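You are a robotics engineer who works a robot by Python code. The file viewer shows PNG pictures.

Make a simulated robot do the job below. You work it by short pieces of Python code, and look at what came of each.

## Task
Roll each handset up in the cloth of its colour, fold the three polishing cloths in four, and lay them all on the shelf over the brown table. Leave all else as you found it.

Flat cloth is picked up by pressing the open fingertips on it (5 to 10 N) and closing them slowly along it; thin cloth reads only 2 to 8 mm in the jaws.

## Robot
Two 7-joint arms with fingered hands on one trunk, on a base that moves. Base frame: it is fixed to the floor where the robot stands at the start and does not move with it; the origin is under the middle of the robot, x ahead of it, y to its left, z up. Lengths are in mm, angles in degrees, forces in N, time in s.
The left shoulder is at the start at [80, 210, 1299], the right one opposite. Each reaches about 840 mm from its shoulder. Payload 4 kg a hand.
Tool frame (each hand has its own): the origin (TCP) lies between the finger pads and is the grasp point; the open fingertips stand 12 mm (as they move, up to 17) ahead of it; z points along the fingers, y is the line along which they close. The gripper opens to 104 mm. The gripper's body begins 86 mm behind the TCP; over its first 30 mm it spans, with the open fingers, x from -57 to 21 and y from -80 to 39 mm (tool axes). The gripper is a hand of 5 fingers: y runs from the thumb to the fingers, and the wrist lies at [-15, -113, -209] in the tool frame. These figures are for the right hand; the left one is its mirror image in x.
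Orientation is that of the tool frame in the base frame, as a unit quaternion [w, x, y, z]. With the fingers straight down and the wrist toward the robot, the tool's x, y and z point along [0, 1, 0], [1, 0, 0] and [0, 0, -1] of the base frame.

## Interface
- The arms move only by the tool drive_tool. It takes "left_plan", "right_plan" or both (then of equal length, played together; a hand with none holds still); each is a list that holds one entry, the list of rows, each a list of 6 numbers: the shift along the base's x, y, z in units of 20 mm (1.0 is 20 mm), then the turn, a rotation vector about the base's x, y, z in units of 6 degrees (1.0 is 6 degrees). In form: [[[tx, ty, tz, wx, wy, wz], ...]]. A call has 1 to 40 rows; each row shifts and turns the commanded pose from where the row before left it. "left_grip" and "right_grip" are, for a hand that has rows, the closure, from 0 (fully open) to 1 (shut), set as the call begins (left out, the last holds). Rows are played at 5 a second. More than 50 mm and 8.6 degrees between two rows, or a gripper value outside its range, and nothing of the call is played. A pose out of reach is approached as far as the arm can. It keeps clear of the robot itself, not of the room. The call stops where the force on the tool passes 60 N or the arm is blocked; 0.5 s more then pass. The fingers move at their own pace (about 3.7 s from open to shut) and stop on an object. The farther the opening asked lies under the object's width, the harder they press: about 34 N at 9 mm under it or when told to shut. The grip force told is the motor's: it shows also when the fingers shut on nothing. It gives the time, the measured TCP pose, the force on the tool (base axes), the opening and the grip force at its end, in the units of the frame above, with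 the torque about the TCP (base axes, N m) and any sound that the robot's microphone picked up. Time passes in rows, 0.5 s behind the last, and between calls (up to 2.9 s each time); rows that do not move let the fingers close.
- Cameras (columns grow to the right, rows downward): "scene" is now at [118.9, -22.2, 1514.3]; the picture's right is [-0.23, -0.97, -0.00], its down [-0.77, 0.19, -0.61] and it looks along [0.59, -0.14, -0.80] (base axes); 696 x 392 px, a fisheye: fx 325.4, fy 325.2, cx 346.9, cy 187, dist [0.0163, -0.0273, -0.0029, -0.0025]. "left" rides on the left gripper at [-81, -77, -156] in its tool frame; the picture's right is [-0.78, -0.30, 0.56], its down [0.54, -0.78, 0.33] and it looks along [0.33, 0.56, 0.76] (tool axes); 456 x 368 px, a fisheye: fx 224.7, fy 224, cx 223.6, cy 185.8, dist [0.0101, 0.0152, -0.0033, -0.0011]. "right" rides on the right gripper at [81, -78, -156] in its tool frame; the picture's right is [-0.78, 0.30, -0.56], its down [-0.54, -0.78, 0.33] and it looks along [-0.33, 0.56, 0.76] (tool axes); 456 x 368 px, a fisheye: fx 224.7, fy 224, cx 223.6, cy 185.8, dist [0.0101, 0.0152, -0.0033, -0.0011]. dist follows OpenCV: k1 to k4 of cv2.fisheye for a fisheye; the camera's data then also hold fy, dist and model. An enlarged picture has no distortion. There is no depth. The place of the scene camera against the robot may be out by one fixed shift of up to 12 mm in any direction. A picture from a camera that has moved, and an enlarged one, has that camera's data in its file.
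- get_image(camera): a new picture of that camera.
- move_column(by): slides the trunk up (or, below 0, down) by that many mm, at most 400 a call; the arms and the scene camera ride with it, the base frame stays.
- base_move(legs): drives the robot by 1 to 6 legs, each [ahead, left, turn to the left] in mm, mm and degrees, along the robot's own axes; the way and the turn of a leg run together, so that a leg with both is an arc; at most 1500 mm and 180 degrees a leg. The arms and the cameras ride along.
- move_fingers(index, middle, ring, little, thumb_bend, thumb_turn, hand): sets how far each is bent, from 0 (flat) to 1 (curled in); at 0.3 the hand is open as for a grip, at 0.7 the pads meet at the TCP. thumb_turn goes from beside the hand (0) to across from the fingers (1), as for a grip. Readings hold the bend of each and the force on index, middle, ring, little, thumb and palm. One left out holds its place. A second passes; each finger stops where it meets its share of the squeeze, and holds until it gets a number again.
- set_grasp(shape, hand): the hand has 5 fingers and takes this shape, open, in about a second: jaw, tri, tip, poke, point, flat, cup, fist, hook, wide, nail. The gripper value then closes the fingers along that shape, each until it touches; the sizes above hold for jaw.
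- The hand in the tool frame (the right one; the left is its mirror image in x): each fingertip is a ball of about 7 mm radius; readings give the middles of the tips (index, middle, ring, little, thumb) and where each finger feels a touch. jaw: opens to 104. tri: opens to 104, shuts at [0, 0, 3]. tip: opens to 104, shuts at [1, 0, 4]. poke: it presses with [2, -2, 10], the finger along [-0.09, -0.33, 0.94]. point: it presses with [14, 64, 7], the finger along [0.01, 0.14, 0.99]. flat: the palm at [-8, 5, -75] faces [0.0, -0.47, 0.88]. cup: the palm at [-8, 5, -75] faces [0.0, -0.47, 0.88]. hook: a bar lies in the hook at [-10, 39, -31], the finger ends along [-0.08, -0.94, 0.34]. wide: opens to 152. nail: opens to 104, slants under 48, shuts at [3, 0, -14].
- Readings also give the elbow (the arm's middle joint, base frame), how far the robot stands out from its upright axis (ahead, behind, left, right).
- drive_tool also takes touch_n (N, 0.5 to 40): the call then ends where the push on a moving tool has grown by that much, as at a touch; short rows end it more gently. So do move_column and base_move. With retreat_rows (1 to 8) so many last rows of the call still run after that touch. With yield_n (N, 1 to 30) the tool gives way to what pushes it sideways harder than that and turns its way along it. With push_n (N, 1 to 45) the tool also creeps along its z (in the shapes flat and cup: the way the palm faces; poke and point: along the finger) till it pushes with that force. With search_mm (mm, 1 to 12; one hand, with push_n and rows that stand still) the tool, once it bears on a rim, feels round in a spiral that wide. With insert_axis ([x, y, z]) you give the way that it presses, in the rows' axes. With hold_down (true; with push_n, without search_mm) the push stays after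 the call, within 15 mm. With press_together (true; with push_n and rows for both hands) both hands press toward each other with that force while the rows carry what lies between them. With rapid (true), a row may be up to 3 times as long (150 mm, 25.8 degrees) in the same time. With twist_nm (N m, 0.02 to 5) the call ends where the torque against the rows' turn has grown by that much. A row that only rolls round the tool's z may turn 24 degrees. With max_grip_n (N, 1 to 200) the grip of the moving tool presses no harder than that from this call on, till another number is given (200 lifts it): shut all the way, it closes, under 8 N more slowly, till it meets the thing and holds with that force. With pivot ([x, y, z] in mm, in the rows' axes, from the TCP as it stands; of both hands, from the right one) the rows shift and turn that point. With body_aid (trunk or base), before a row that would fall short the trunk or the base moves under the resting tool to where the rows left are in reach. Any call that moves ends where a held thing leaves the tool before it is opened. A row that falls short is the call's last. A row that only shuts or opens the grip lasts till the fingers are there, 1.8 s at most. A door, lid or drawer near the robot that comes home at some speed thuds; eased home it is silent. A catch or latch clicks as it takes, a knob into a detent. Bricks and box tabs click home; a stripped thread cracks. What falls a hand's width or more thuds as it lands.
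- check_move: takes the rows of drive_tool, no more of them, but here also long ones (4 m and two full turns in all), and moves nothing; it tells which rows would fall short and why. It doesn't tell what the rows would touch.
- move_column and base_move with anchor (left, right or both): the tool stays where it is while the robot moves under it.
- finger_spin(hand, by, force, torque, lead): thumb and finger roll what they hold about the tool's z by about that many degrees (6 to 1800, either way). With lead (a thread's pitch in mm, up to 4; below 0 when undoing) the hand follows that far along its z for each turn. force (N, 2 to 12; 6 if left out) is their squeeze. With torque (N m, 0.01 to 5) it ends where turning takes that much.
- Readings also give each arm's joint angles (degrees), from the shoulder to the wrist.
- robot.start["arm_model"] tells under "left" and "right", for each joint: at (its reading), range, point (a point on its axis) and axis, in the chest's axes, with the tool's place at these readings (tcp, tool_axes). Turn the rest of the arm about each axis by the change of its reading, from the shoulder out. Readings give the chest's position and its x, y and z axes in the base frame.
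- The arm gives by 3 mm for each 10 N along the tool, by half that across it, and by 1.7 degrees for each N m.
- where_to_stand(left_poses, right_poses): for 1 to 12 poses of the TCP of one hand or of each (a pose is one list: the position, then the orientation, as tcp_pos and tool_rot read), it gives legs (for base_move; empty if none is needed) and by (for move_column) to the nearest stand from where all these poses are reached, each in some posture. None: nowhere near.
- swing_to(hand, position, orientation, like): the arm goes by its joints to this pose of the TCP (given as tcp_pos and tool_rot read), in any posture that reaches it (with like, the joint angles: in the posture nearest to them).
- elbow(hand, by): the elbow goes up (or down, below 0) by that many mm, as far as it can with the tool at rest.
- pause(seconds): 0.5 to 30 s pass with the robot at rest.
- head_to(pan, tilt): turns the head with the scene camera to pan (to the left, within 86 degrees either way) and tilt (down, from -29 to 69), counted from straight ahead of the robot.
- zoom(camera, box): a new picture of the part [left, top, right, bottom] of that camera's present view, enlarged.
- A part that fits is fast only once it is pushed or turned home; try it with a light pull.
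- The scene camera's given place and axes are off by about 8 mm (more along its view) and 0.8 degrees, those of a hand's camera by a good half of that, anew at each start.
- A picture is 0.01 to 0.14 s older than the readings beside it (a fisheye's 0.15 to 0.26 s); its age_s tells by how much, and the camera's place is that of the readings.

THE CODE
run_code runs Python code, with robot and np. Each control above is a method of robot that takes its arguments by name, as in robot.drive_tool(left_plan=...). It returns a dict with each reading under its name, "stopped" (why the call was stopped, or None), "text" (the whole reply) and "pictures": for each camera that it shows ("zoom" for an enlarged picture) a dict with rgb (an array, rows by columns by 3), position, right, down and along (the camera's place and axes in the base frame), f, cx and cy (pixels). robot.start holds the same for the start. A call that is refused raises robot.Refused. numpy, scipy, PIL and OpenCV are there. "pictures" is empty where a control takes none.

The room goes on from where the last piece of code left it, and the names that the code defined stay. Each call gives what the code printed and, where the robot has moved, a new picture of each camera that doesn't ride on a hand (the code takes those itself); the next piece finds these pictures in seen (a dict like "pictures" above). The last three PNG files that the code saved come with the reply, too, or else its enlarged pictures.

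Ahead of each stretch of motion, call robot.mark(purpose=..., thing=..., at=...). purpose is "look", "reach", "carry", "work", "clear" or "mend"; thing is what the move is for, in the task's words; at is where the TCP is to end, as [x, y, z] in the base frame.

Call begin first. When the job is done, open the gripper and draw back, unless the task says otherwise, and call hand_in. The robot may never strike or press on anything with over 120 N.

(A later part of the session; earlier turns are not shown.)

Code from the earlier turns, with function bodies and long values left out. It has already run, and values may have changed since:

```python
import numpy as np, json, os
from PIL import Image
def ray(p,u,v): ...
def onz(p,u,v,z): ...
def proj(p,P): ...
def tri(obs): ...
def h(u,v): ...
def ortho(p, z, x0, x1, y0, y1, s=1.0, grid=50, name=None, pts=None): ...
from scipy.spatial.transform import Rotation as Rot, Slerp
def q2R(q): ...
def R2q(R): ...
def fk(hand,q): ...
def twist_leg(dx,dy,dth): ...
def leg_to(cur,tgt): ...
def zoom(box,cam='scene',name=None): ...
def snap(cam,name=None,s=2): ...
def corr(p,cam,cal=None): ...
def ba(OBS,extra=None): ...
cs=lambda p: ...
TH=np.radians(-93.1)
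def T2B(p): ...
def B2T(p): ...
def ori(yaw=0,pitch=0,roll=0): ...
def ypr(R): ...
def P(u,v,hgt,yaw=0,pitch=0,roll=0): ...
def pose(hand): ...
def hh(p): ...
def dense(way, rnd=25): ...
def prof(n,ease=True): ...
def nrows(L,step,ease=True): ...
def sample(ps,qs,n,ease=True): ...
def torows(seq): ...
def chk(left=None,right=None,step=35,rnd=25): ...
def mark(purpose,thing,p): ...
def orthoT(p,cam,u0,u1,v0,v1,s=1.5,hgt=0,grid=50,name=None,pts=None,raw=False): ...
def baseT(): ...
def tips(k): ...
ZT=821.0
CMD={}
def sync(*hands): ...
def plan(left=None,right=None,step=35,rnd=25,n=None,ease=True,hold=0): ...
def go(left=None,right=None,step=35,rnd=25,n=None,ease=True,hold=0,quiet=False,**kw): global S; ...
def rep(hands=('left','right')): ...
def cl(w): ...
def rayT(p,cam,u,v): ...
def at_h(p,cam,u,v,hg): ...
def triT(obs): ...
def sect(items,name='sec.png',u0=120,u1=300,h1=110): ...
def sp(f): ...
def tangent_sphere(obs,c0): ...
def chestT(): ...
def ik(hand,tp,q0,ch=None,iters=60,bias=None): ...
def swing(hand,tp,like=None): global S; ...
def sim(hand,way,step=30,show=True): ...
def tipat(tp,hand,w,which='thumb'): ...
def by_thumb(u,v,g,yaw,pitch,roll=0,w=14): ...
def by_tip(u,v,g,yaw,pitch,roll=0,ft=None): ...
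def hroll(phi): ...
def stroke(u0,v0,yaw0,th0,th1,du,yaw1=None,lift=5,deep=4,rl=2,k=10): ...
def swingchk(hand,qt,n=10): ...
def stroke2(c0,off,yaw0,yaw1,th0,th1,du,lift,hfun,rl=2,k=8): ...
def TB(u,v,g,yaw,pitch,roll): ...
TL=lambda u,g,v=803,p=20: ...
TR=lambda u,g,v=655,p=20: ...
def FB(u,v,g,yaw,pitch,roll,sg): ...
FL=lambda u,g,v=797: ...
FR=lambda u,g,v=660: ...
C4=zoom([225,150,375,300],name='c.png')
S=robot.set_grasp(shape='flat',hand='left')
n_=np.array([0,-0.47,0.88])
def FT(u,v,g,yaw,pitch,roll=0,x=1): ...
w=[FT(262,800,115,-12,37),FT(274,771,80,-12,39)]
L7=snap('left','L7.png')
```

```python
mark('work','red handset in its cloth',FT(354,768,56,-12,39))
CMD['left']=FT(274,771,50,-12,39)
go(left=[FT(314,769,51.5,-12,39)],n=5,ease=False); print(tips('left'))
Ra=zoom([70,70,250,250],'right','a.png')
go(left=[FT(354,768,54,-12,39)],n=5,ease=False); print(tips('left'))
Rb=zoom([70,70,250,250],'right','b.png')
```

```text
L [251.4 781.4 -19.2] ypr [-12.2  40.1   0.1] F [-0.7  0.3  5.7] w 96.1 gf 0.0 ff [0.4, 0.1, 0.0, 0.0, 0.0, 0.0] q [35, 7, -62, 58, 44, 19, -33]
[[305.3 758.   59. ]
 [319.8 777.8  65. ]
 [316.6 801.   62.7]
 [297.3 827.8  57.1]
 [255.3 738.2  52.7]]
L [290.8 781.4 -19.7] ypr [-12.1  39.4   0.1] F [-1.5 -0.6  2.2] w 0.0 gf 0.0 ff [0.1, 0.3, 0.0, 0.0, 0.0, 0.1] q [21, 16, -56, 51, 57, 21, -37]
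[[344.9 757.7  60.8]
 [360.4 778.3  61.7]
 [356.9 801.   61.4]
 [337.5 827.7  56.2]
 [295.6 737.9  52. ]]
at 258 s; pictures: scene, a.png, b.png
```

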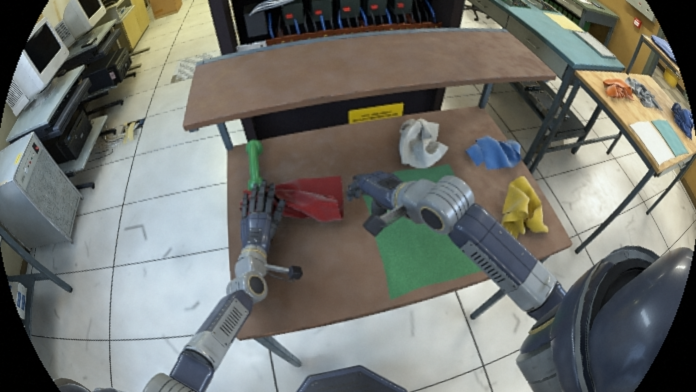

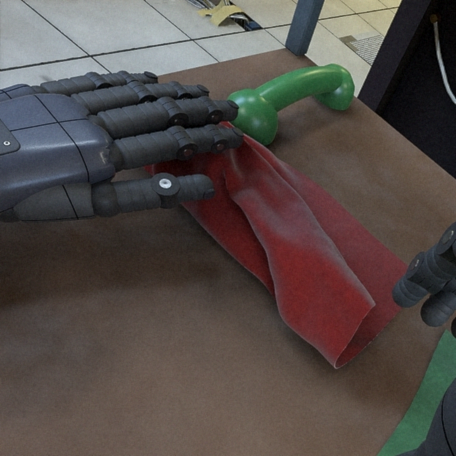

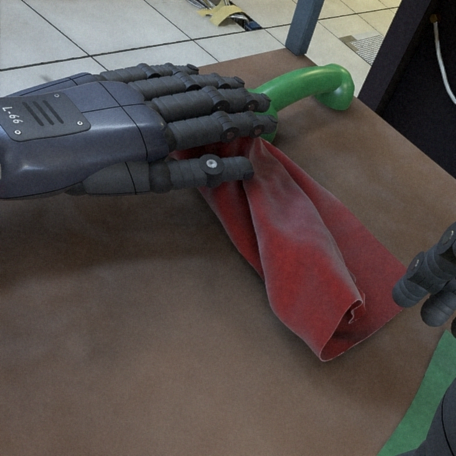

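```python
mark('clear','red handset in its cloth',FT(250,880,170,-15,20))
go(left=[FT(345,770,100,-12,37),FT(250,880,170,-15,20)],step=38,rnd=15)
C4=zoom([225,150,375,300],name='c.png'); Ra=zoom([80,80,250,250],'right','a.png')
orthoT(C4,'scene',180,440,560,920,s=2.4,hgt=26,name='o0.png')
```

```text
L [167.4 902.5 121.8] ypr [-14.9  20.3  -0.1] F [ 0.5 -0.1  0.1] w 0.0 gf 0.1 ff [0.1, 0.0, 0.0, 0.0, 0.0, 0.1] q [-37, -12, 40, 110, 26, -46, -22]
at 262 s; pictures: scene, c.png, a.png, o0.png
```

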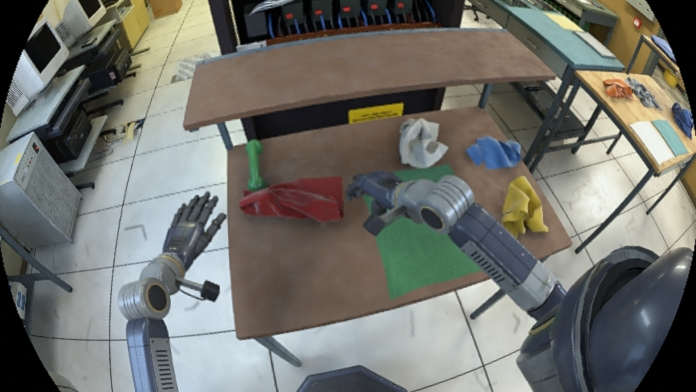

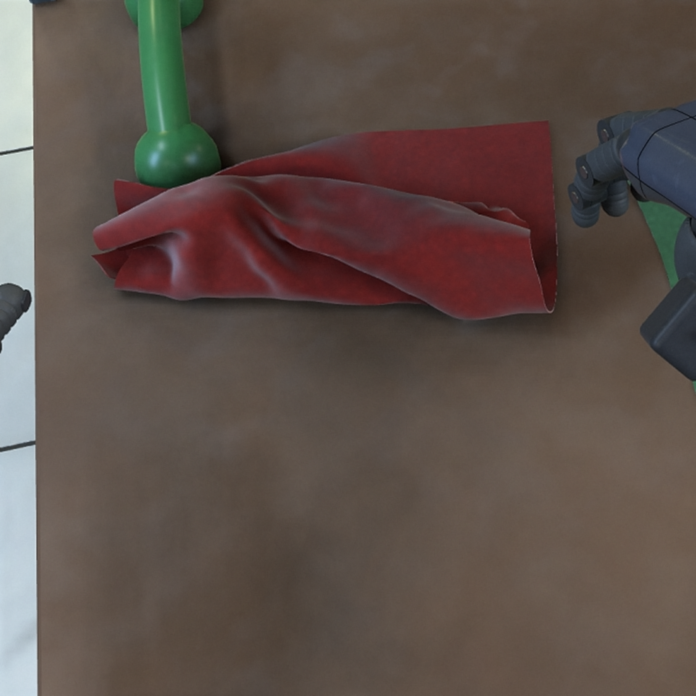

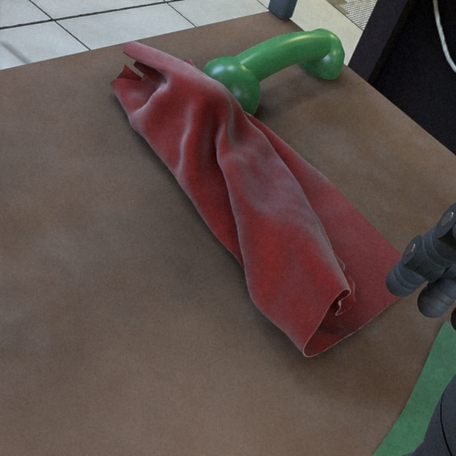

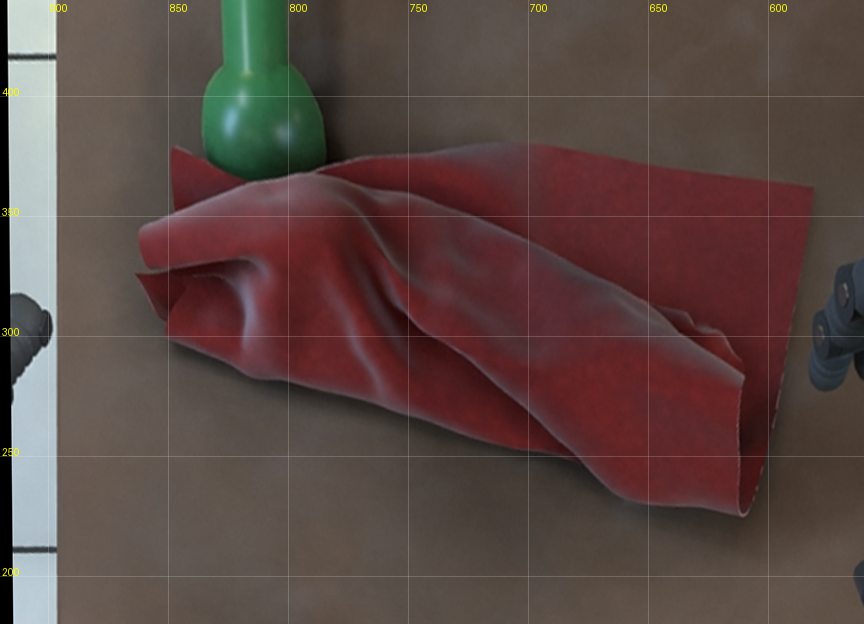

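```python
G4=zoom([225,120,295,200],name='c.png')
print(at_h(G4,'scene',0,0,14))
orthoT(G4,'scene',340,600,740,900,s=3,hgt=25,name='o0.png')
def chest_at(ub,vb,dz=0):
    c,A=chestT(); return (np.array([ub+3,vb,c[2]+dz]),A)
g=P(468,808,34,90,10,-35)
for ub,vb,dz in ((-302,715,-200),(-250,715,-120),(-250,760,-100),(-230,715,-80)):
    print(ub,vb,dz,ik('right',g,[30,50,-60,50,40,-60,-40],ch=chest_at(ub,vb,dz)))
pl=P(190,405,34,0,10,-35)
for ub,vb,dz in ((-250,715,-120),(-330,400,-120),(-330,400,0),(-330,550,-120)):
    print(ub,vb,dz,ik('right',pl,[40,30,-70,90,-20,-70,40],ch=chest_at(ub,vb,dz)))
print(S['trunk travel left (down, up)'],S['chest position'])
```

```text
[717.7 927.2  14. ]
-302 715 -200 (array([ -20. ,   86.8,  -32.1,    2. ,   93.3,  -44.8, -121.8]), 143.64350936734786, array([ 61.8, 596.4, 259.5]))
-250 715 -120 (array([  -9.6,   64.4,  -44. ,   20.3,   88.6,  -38.1, -104. ]), 2.797961725580656e-06, array([ 92.2, 534.6, 230.5]))
-250 760 -100 (array([  -3.8,   61. ,  -44.4,   23.3,   90.7,  -40.2, -108.8]), 1.106273818587675e-06, array([ 85. , 552.2, 235.5]))
-230 715 -80 (array([  -8.6,   59.1,  -46.1,   23.4,   90.8,  -34.6, -106.3]), 4.654226576995296e-06, array([ 98.9, 527.2, 247.3]))
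-250 715 -120 (array([ 100.6,   22.1, -118. ,  116. ,  -27.9,  -72. ,   16.6]), 7.18226895818054e-07, array([-211.2,  389.7,   98.7]))
-330 400 -120 (array([ -15.1,   46.5,  -62.5,   68.1,  -17. , -102.8,   52.4]), 2.524592330144178e-08, array([-42. , 227.2, 160.1]))
-330 400 0 (array([-21.5,  41.3, -63.4,  47.8, -18.5, -87.5,  66. ]), 2.388567738856942e-06, array([-65.9, 243. , 262.1]))
-330 550 -120 (array([ 20.5,  33.2, -72.9,  91.8, -25.4, -94.6,  38. ]), 2.438952484378037e-09, array([-108.8,  266. ,  119. ]))
[-689.0, 151.0] [1236.1, 371.2, 1313.9]
at 262 s; pictures: c.png, o0.png
```

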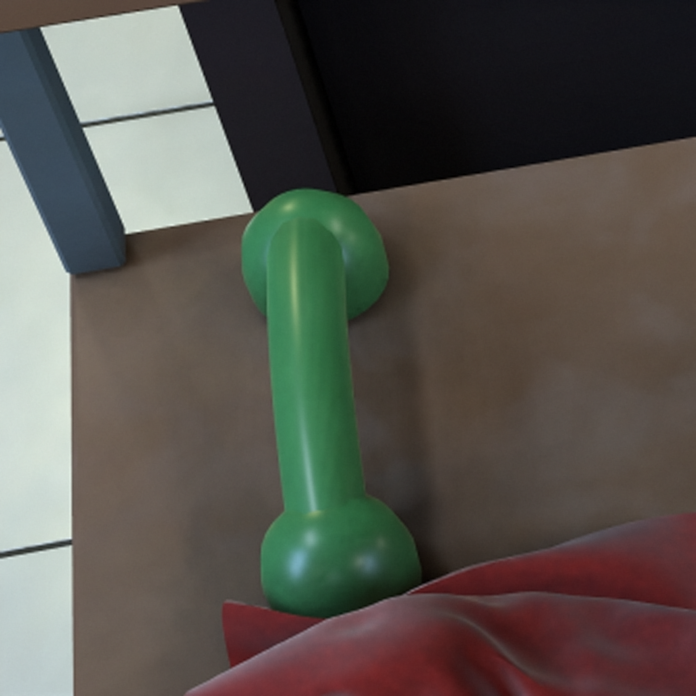

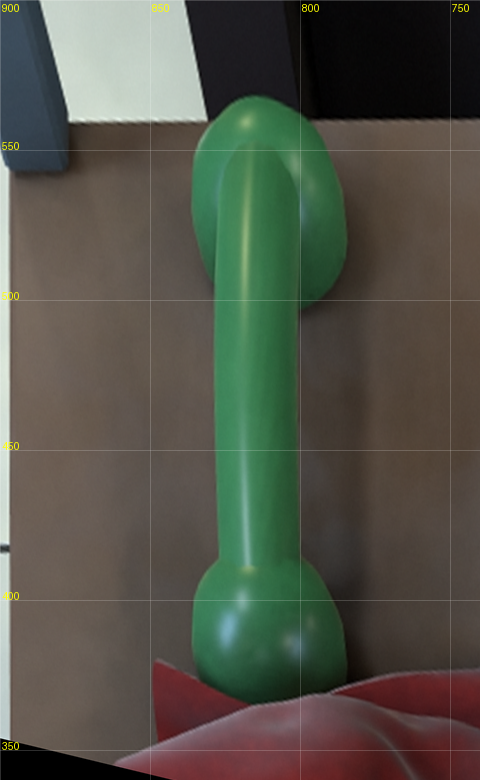

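```python
g=P(464,812,34,90,10,-35)
mark('reach','green handset',g)
S=robot.set_grasp(shape='jaw',hand='left')
go(left=[P(70,960,240,-20,10,-4)],right=[P(190,680,235,55,10,-10)],left_grip=cl(44),right_grip=cl(56),step=42,quiet=True)
S=robot.base_move(legs=[[58,0,0]]); print(S['stopped'],baseT(),S.get('cut short'))
S=robot.move_column(by=-100); sync(); rep()
w=[P(350,790,125,85,10,-30),P(425,808,90,90,10,-35)]
chk(right=w+[g]); sim('right',w+[g])
```

```text
None [-246.3  713.    -0.4] None
L [129.9 960.8 140.9] ypr [-20.   10.1  -3.8] F [-0.1 -0.4 -0.3] w 43.7 gf 0.0 ff [0.0, 0.0, 0.0, 0.0, 0.1, 0.0] q [-25, 12, 64, 132, 34, -110, -40]
R [249.5 680.7 136.8] ypr [54.9 10.2 -9.8] F [ 0.8 -1.4  0. ] w 55.5 gf 0.0 ff [0.1, 0.0, 0.0, 0.1, 0.1, 0.1] q [42, 61, -84, 107, 50, -57, 4]
every row is in reach
right fingertips at the last pose, as now bent (base frame): [[1326.0, -398.0, 853.0], [1324.0, -412.0, 863.0], [1321.0, -424.0, 875.0], [1321.0, -428.0, 894.0], [1256.0, -399.0, 845.0]]
end [  -8.   65.  -61.   20.  107.  -34. -107.    0.] min [  -8.   61.  -84.   20.   50.  -57. -107.    0.] max [ 42.  69. -61. 106. 107. -31.   3.   0.] elbow [ 99.7 526.6 257.1]
at 269 s; pictures: scene
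```

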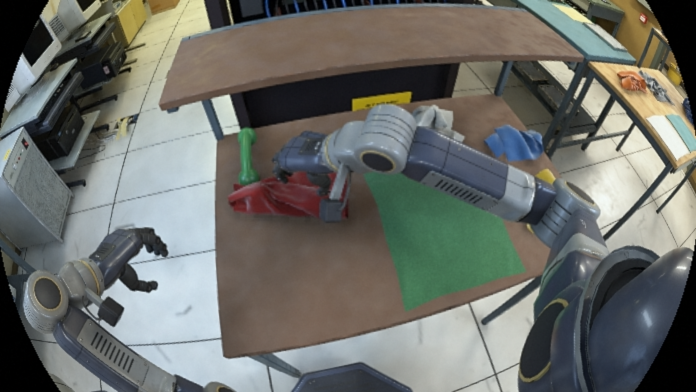

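```python
BOX=[((336,0,299),(585,903,321)),((352,0,268),(585,32,299)),((352,872,268),(585,903,299)),((555,0,0),(590,32,321)),((555,872,0),(590,903,321))]
def dbox(p,b): return float(np.linalg.norm(np.maximum(0,np.maximum(np.array(b[0])-p,p-np.array(b[1])))))
def clear(hand,way):
    sg=1 if hand=='right' else -1; ps,qs=dense([CMD[hand]]+list(way),15); m={}
    for p,q in list(zip(ps,qs))[::6]+[(ps[-1],qs[-1])]:
        R=Rot.from_quat(q)
        for n,t,r in (('wrist',[-15*sg,-113,-209],55),('cam',[81*sg,-78,-156],24),('neck',[-15*sg,-68,-150],38),('back',[-15*sg,5,-85],36),('fing',[-12*sg,35,-35],22)):
            x=hh(p+R.apply(t)); ds=min(dbox(x,b) for b in BOX)-r; dt=dbox(x,((0,0,-30),(590,903,0)))-r
            m[n]=(min(m.get(n,(1e9,1e9))[0],ds),min(m.get(n,(1e9,1e9))[1],dt))
    print(hand,'clear (shelf, table):',{k:(round(a),round(b)) for k,(a,b) in m.items()})
g=P(464,812,34,90,18,-35)
w=[P(345,785,118,85,16,-30),P(428,806,84,90,18,-35)]
clear('right',w+[g,P(455,812,98,90,18,-35),P(300,760,100,70,15,-35)])
go(right=w,step=36,rnd=20)
R7=snap('right','R7.png'); orthoT(R7,'right',340,600,740,900,s=3,hgt=36,name='o0.png')
```

```text
right clear (shelf, table): {'wrist': (9, 122), 'cam': (131, 70), 'neck': (51, 107), 'back': (67, 81), 'fing': (88, 64)}
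R [427.2 806.1  82.9] ypr [ 90.   17.9 -34.9] F [ 0.  -0.8  1.3] w 55.5 gf 0.1 ff [0.0, 0.0, 0.0, 0.0, 0.0, 0.0] q [8, 61, -70, 48, 100, -30, -89]
at 272 s; pictures: scene, R7.png, o0.png
```

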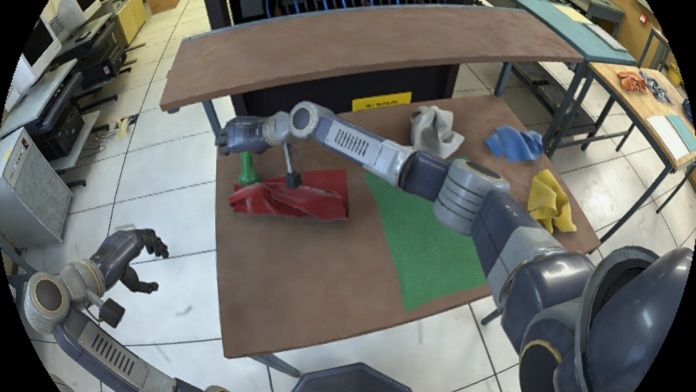

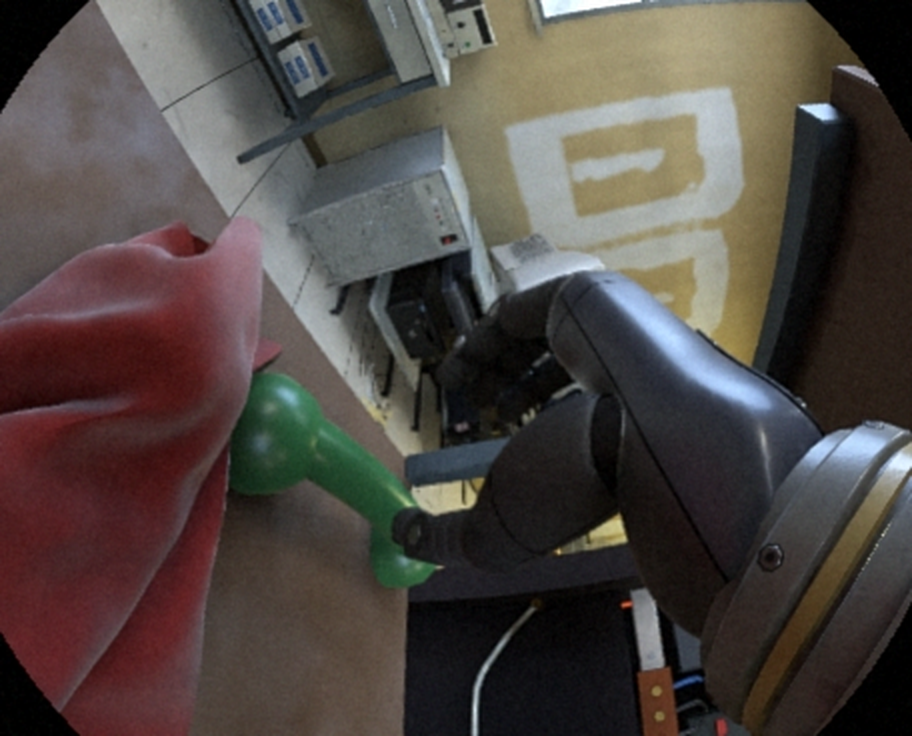

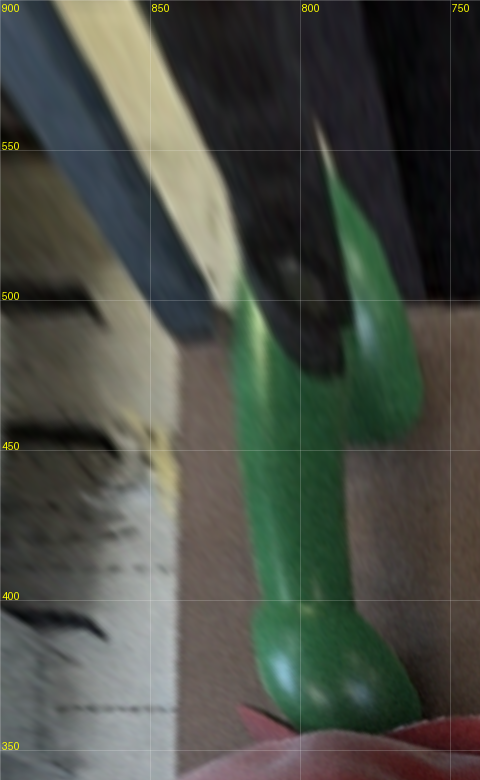

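```python
go(right=[P(465,810,33,90,18,-35)],step=20,quiet=True)
go(right=[CMD['right']],n=6,right_grip=1,max_grip_n=28)
print(S['right_fingertips']); print(tips('right'))
R7=snap('right','R7.png')
```

```text
R [464.5 810.3  32.2] ypr [ 90.   17.7 -35. ] F [-0.5 -1.3  4.1] w 17.5 gf 27.9 ff [20.6, 6.3, 0.5, 0.0, 27.3, 0.0] q [-7, 62, -52, 19, 114, -36, -118]
[[3.4, 12.8, 3.4], [-12.0, 15.2, 3.0], [-27.1, 16.7, -1.5], [-42.5, 11.6, -12.5], [-1.3, -24.1, 3.6]]
[[463.6 823.9  31.6]
 [476.  823.4  41. ]
 [485.8 821.1  53.3]
 [492.1 810.8  68.7]
 [467.6 788.   22.8]]
at 276 s; pictures: scene, R7.png
```

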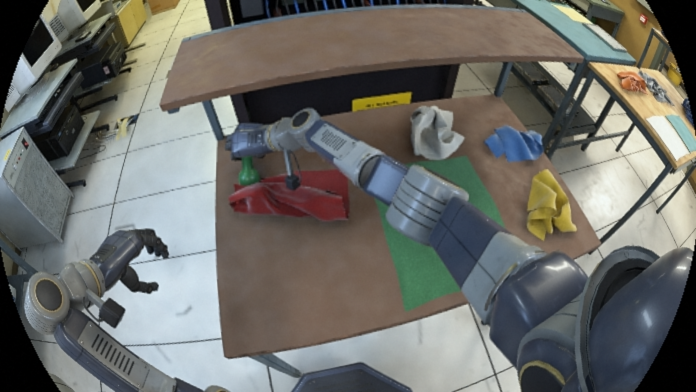

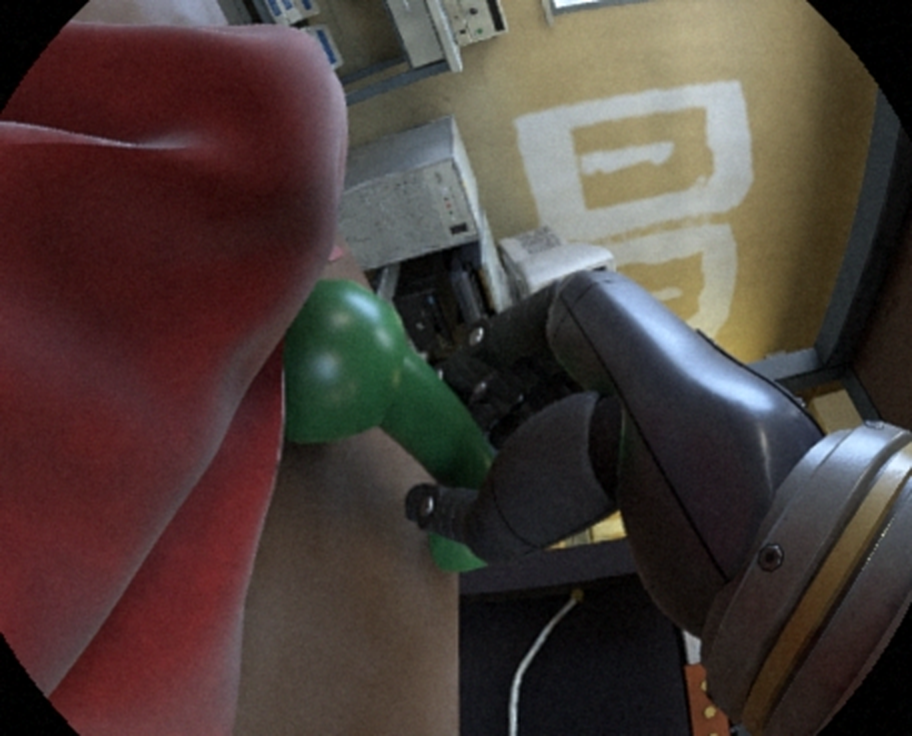

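```python
mark('carry','green handset',P(185.5,395,34))
w=[P(466,808,70,90,18,-35),P(455,804,97,90,18,-35),P(380,765,102,65,18,-35),P(320,713,104,30,18,-35)]
clear('right',w); chk(right=w)
go(right=w,step=30,rnd=15)
def base_to(u,v,hd=0):
    global S
    b=T2B([u,v,0]); lg=leg_to(S['robot x, y, heading'],[b[0],b[1],np.degrees(TH)+hd])
    S=robot.base_move(legs=[lg]); sync(); print('base',S['stopped'],baseT(),S.get('cut short'))
def col(by):
    global S
    S=robot.move_column(by=by); sync()
base_to(-330,402)
col(100); rep()
C4=zoom([225,130,400,305],name='c.png'); R7=snap('right','R7.png')
```

```text
right clear (shelf, table): {'wrist': (11, 114), 'cam': (132, 62), 'neck': (58, 99), 'back': (85, 73), 'fing': (86, 56)}
every row is in reach
right fingertips at the last pose, as now bent (base frame): [[1207.0, -262.0, 923.0], [1195.0, -266.0, 933.0], [1185.0, -269.0, 945.0], [1174.0, -262.0, 960.0], [1187.0, -231.0, 915.0]]
R [318.5 713.3 103.6] ypr [ 30.   17.9 -35. ] F [ 1.1  2.5 -2. ] w 16.3 gf 28.0 ff [16.8, 6.5, 2.5, 0.0, 26.3, 0.0] q [6, 35, -63, 91, -24, -74, 26]
base None [-329.5  406.    -0.1] None
L [ 44.6 652.7 239.3] ypr [-19.7  10.2  -3.9] F [ 0.3 -0.9 -0.1] w 43.7 gf 0.1 ff [0.0, 0.0, 0.0, 0.0, 0.0, 0.0] q [-25, 11, 64, 132, 34, -109, -40]
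R [235.1 405.  202.3] ypr [ 30.2  17.8 -35. ] F [-1.7  0.1  0.4] w 15.6 gf 27.9 ff [18.1, 3.9, 2.6, 0.1, 25.1, 0.1] q [6, 35, -64, 91, -24, -73, 26]
at 284 s; pictures: scene, c.png, R7.png
```

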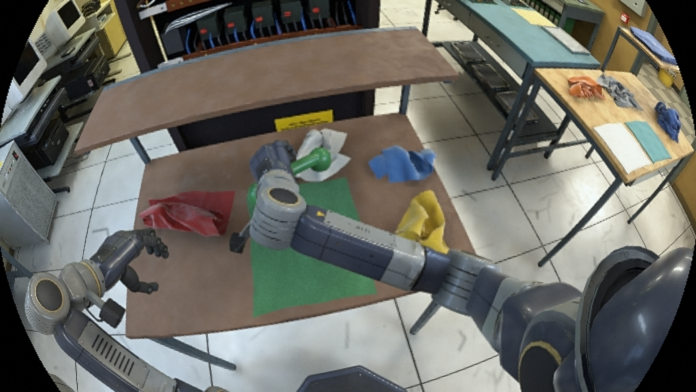

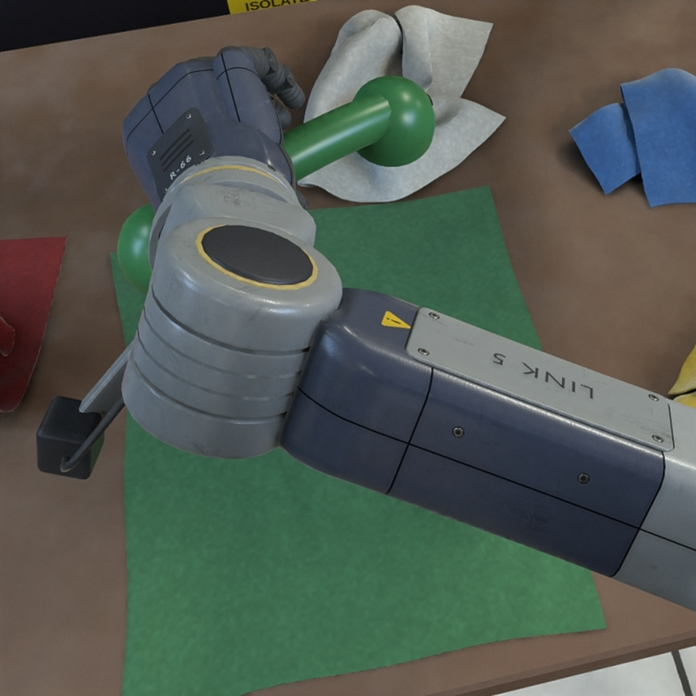

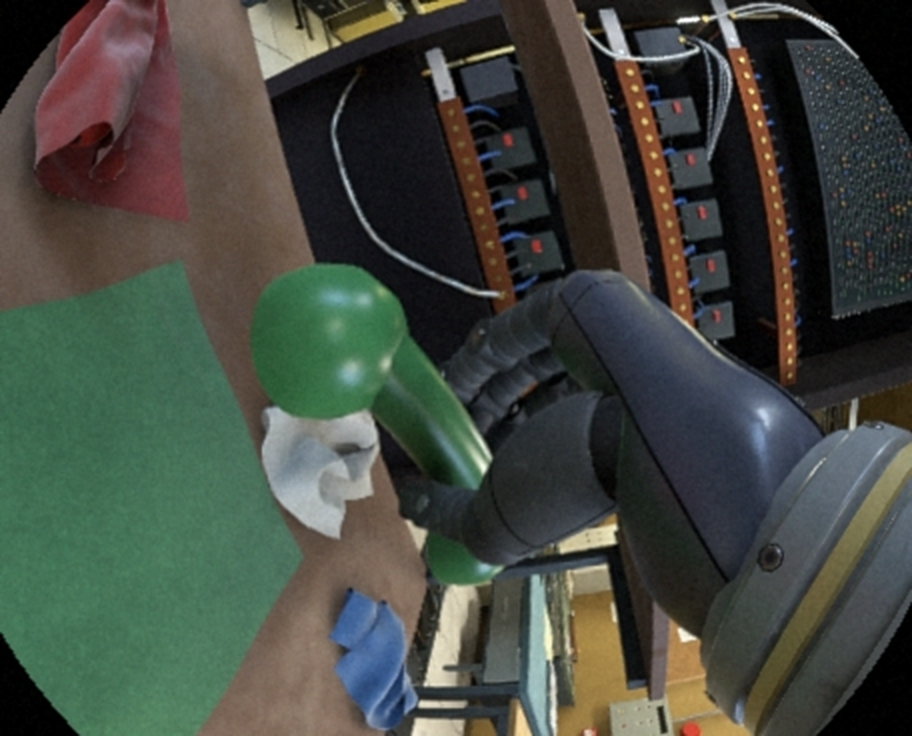

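```python
import inspect
print(S.keys())
p=snap('scene','s.png')
p2=snap('right','r.png')
```

```text
dict_keys(['stopped', 'text', 't', 'left_tcp_pos', 'left_tool_rot', 'left_wrist_force', 'left_ft_torque', 'left_grip_width', 'left_finger_force', 'left_shape', 'left_bend', 'left_finger forces', 'left_fingertips', 'left_joint angles', 'left_elbow', 'right_tcp_pos', 'right_tool_rot', 'right_wrist_force', 'right_ft_torque', 'right_grip_width', 'right_finger_force', 'right_shape', 'right_bend', 'right_finger forces', 'right_fingertips', 'right_touch', 'right_joint angles', 'right_elbow', 'trunk travel left (down, up)', 'robot x, y, heading', 'stands out', 'chest position', 'chest axes', 'head pan, tilt', 'pictures'])
at 284 s; pictures: s.png, r.png
```

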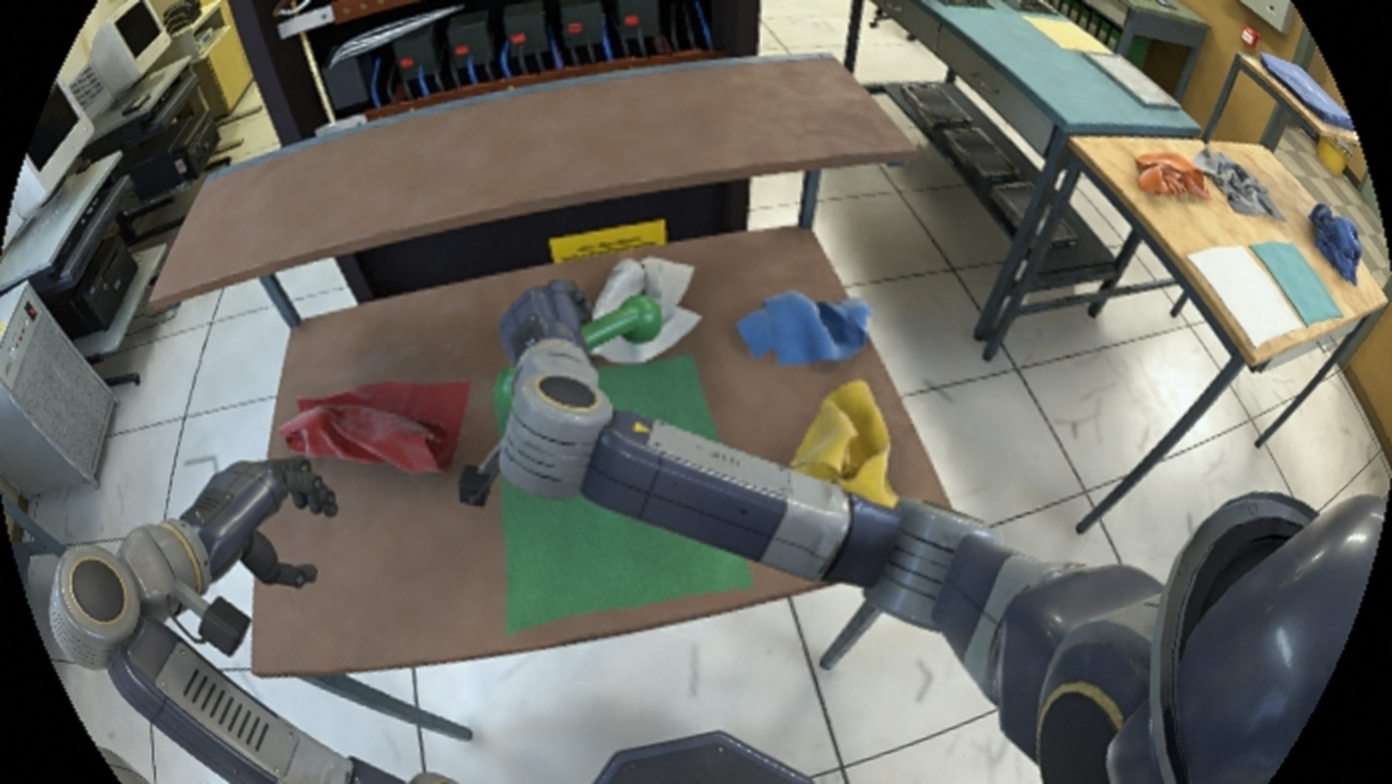

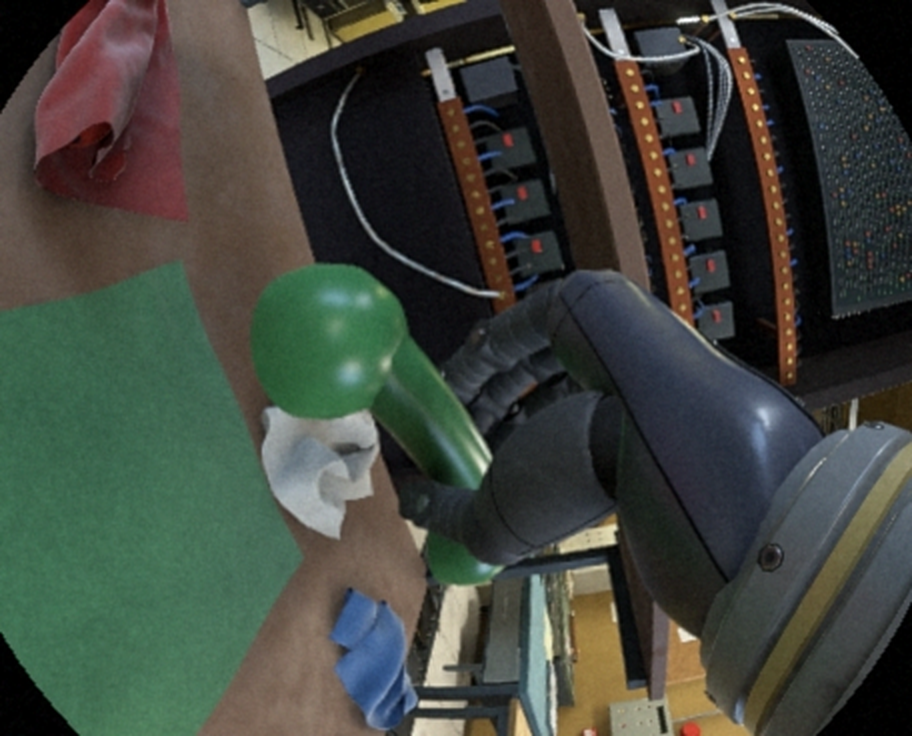

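```python
ps=snap('scene'); pr=snap('right'); pl=snap('left','l.png')
z=zoom([230,120,370,230],'scene','z.png')
o,d=rayT(pr,'right',*h(328,340)); o1,d1=rayT(pr,'right',*h(251,340)); o2,d2=rayT(pr,'right',*h(328,264)); o3,d3=rayT(pr,'right',*h(328,417))
n=lambda a:a/np.linalg.norm(a)
ang=np.arccos(n(d2)@n(d3))/2; print(np.degrees(ang), o+n(d)*26/np.sin(ang))
print(tips('right')); rep()
```

```text
9.654358486614962 [207.6 465.9 180.3]
[[246.3 414.8 199.7]
 [250.4 402.1 208.9]
 [251.5 390.4 220.8]
 [249.5 381.4 238.8]
 [215.7 392.8 191. ]]
L [ 44.6 652.7 239.3] ypr [-19.7  10.2  -3.9] F [ 0.3 -0.9 -0.1] w 43.7 gf 0.1 ff [0.0, 0.0, 0.0, 0.0, 0.0, 0.0] q [-25, 11, 64, 132, 34, -109, -40]
R [235.1 405.  202.3] ypr [ 30.2  17.8 -35. ] F [-1.7  0.1  0.4] w 15.6 gf 27.9 ff [18.1, 3.9, 2.6, 0.1, 25.1, 0.1] q [6, 35, -64, 91, -24, -73, 26]
at 284 s; pictures: l.png, z.png
```

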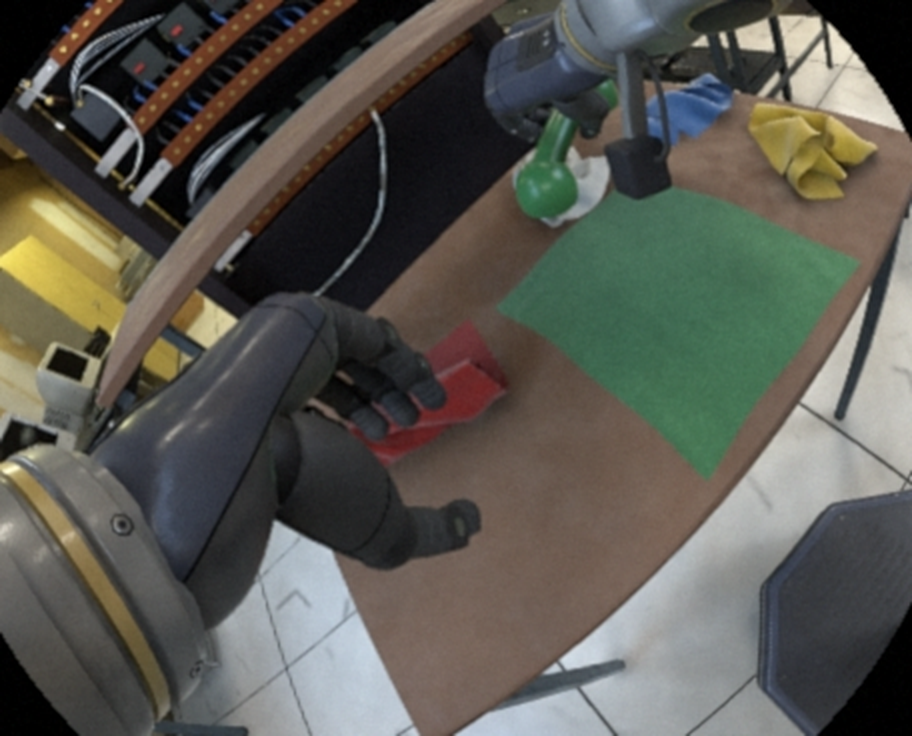

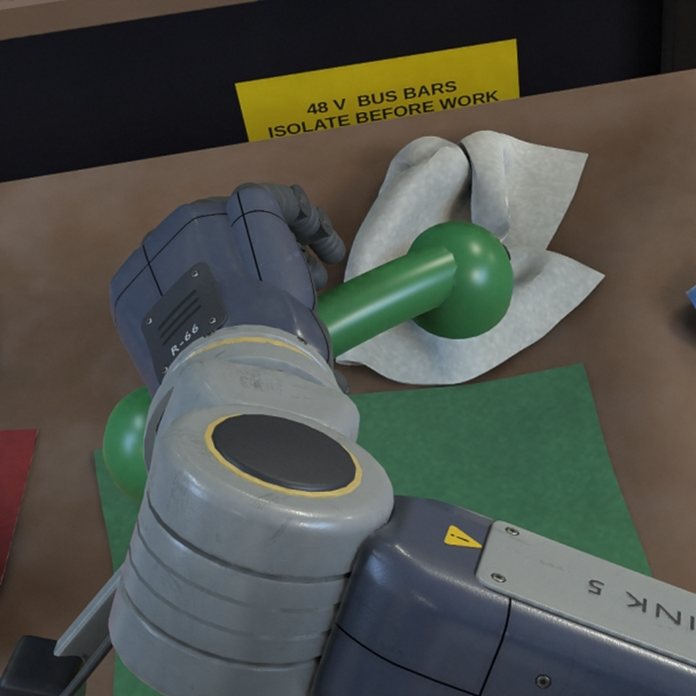

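```python
print(triT([(pr,'right',*h(328,340)),(pl,'left',*h(547,188))]))
print(triT([(pr,'right',*h(328,340)),(pl,'left',*h(547,188)),(z,'scene',158,445)]))
print(triT([(pr,'right',*h(466,543)),(z,'scene',460,280)]))
im=orthoT(ps,'scene',-30,450,200,620,name='o.png')
```

```text
(array([213.3, 464.3, 179.6]), array([2.2, 2.2]))
(array([201.6, 469.7, 187.4]), array([4.3, 2.3, 2.9]))
(array([261.5, 332.5, 188. ]), array([2.2, 2.2]))
at 284 s; pictures: o.png
```

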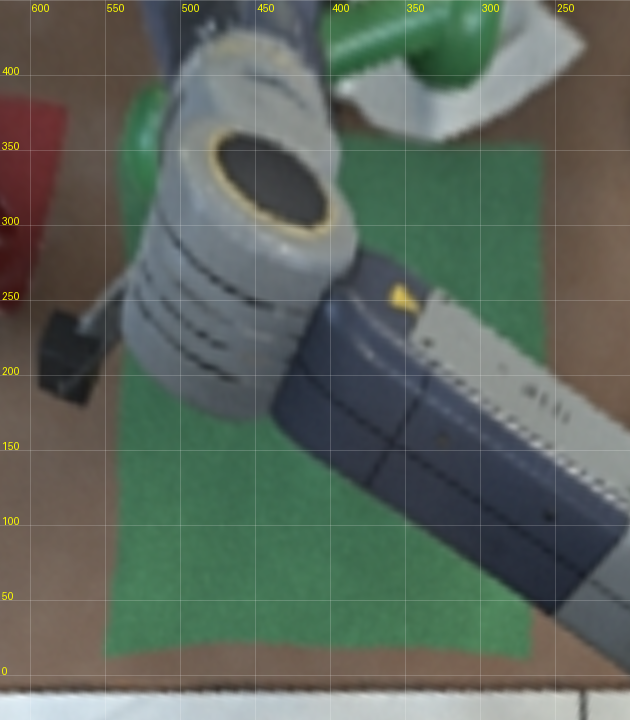

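```python
sync()
w=[P(195,408,110,10,18,-35),P(185,408,41,6,18,-35)]
out=sim('right',w); clear('right',w)
r=chk(right=w)
```

```text
end [-17.  32. -60.  57. -36. -84.  66.   0.] min [-17.  32. -63.  57. -37. -86.  25.   0.] max [  6.  35. -60.  90. -23. -73.  66.   0.] elbow [-101.1  224.9  234.3]
right clear (shelf, table): {'wrist': (241, 122), 'cam': (244, 70), 'neck': (191, 107), 'back': (101, 81), 'fing': (79, 64)}
every row is in reach
right fingertips at the last pose, as now bent (base frame): [[906.0, -113.0, 861.0], [893.0, -111.0, 869.0], [882.0, -106.0, 882.0], [874.0, -100.0, 899.0], [900.0, -76.0, 852.0]]
at 284 s; pictures: scene
```

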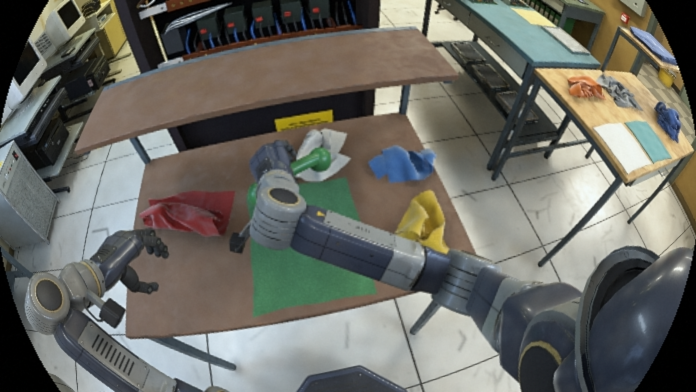

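```python
e=P(185,408,32,6,18,-35)
mark('carry','green handset',e)
go(right=w,step=30)
go(right=[e],n=3,touch_n=6)
ps=snap('scene'); pr=snap('right','r.png'); pl=snap('left','l.png')
```

```text
R [184.4 407.8  41.9] ypr [  6.3  18.  -35.3] F [-1.2  0.5  1.7] w 16.0 gf 28.0 ff [18.6, 4.3, 1.9, 0.0, 25.1, 0.0] q [-17, 32, -61, 57, -36, -85, 66]
R [184.8 408.2  34. ] ypr [  6.3  18.  -35.2] F [-0.4  1.1  4.4] w 16.0 gf 27.7 ff [17.6, 5.0, 2.9, 0.0, 24.6, 0.1] q [-18, 32, -61, 56, -36, -84, 67]
at 287 s; pictures: scene, r.png, l.png
```

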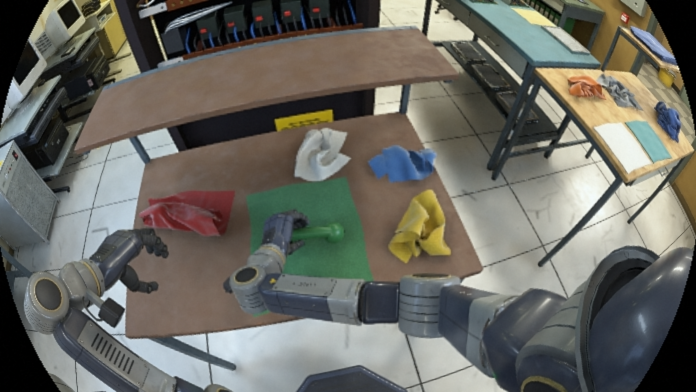

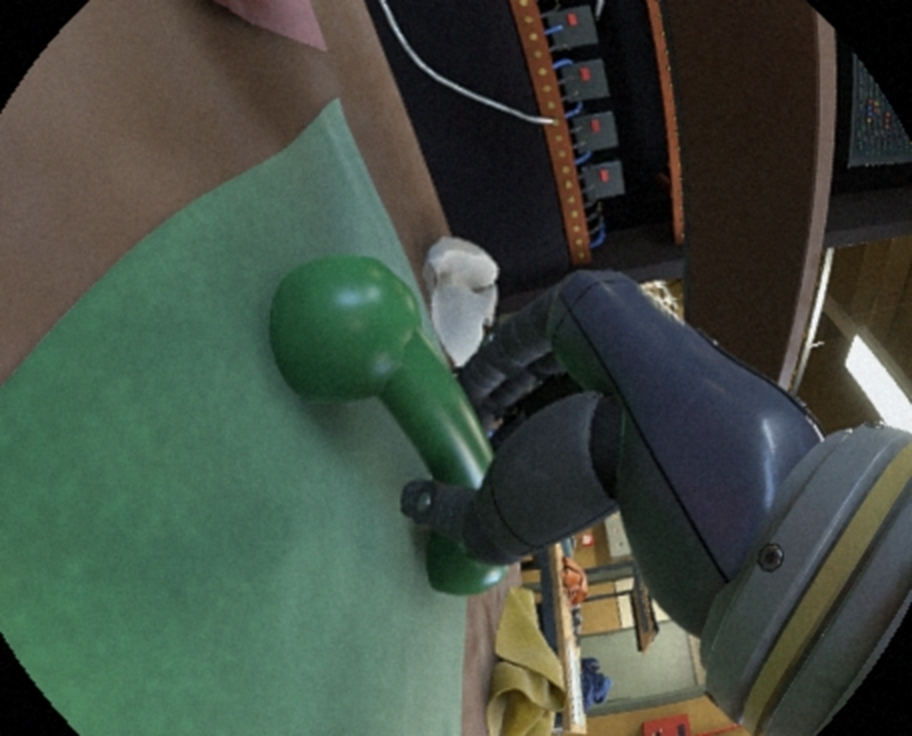

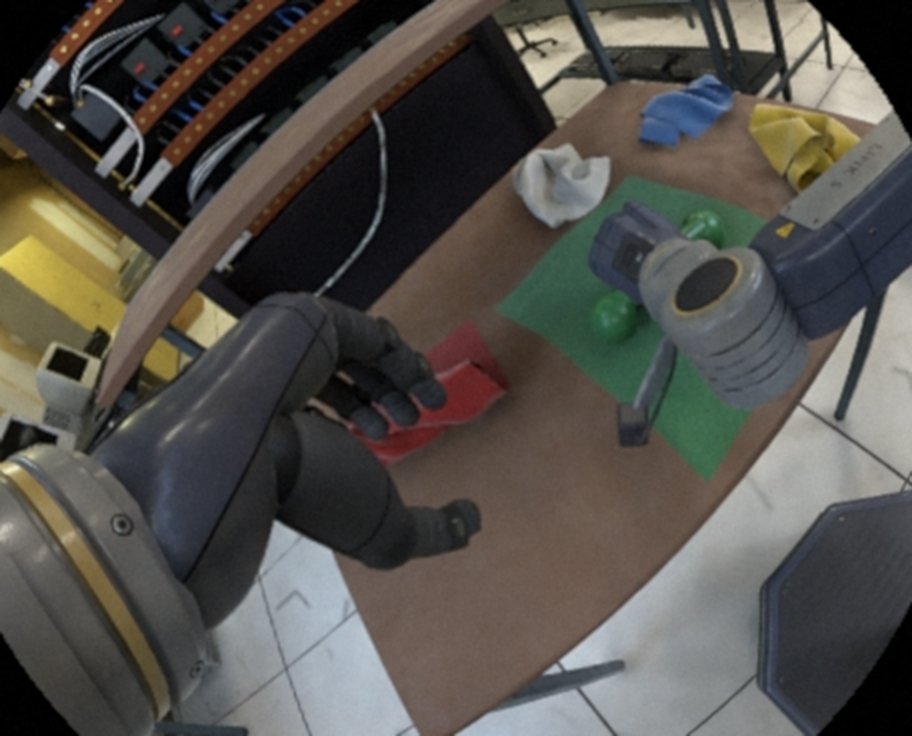

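```python
z=zoom([225,160,385,320],'scene','z.png')
print(triT([(pr,'right',*h(338,98)),(pl,'left',*h(497,311)),(ps,'scene',247,194)]))
print(triT([(pl,'left',*h(630,177)),(ps,'scene',348,179)]))
print(triT([(pl,'left',*h(709,479)),(ps,'scene',253.5,316)]))
print(triT([(pr,'right',*h(345,328)),(pl,'left',*h(614,317))]))
a=orthoT(ps,'scene',-30,450,200,620); b=orthoT(pl,'left',-30,450,200,620)
Image.fromarray(np.hstack([np.array(a),np.array(b)])).save('o.png')
```

```text
(array([358.9, 538.2,  -1.6]), array([0.7, 1.1, 1. ]))
(array([348.6, 256.2,   0.8]), array([4.1, 4.1]))
(array([ 11.7, 546.7,  10. ]), array([0.7, 0.7]))
(array([201.1, 469.1,  11.2]), array([1.1, 1.1]))
at 287 s; pictures: z.png, o.png
```

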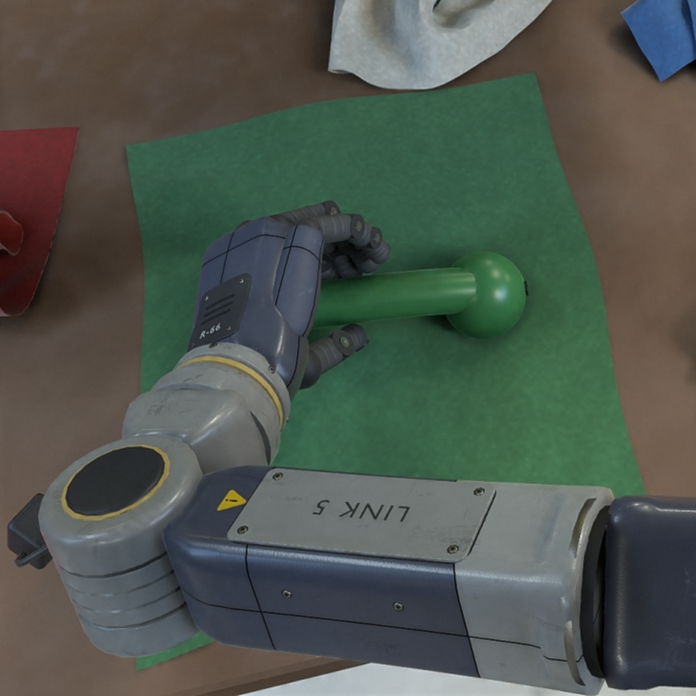

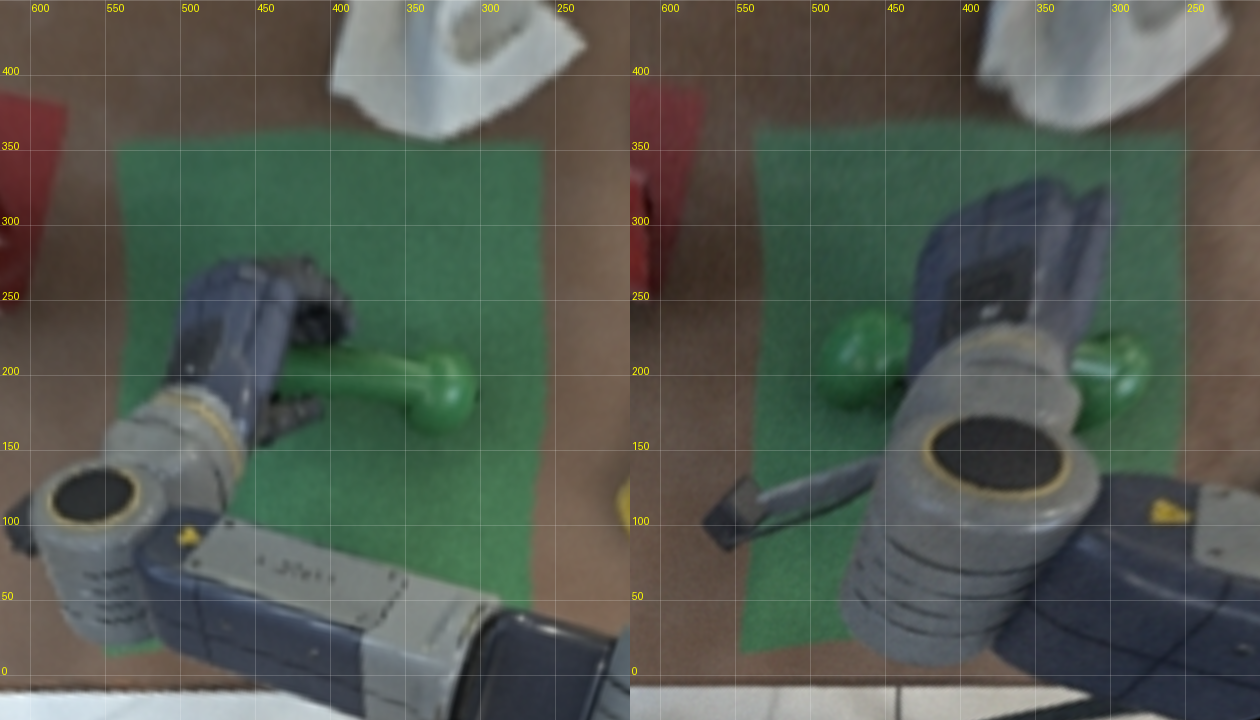

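```python
print(at_h(z,'scene',486,293,16), at_h(pr,'right',*h(345,328),16), at_h(pl,'left',*h(614,317),16))
print(triT([(z,'scene',486,293),(pl,'left',*h(701,230)),(pr,'right',*h(470,553))]))
o,d=rayT(pr,'right',*h(345,328)); o2,d2=rayT(pr,'right',*h(345,256)); o3,d3=rayT(pr,'right',*h(345,401))
ang=np.arccos(n(d2)@n(d3))/2; print(np.degrees(ang), o+n(d)*26/np.sin(ang))
print(tips('right'))
```

```text
[178.3 327.8  16. ] [191.4 473.8  16. ] [198.1 471.9  16. ]
(array([176.2, 327.7,  21.9]), array([1.1, 4.9, 4. ]))
9.179584802921681 [194.4 471.9  14.4]
[[199.9 409.8  33.1]
 [198.6 398.7  40.4]
 [193.9 388.8  52.8]
 [188.1 380.9  70.6]
 [162.7 404.6  23.4]]
at 287 s; pictures: none, as the robot has not moved
```

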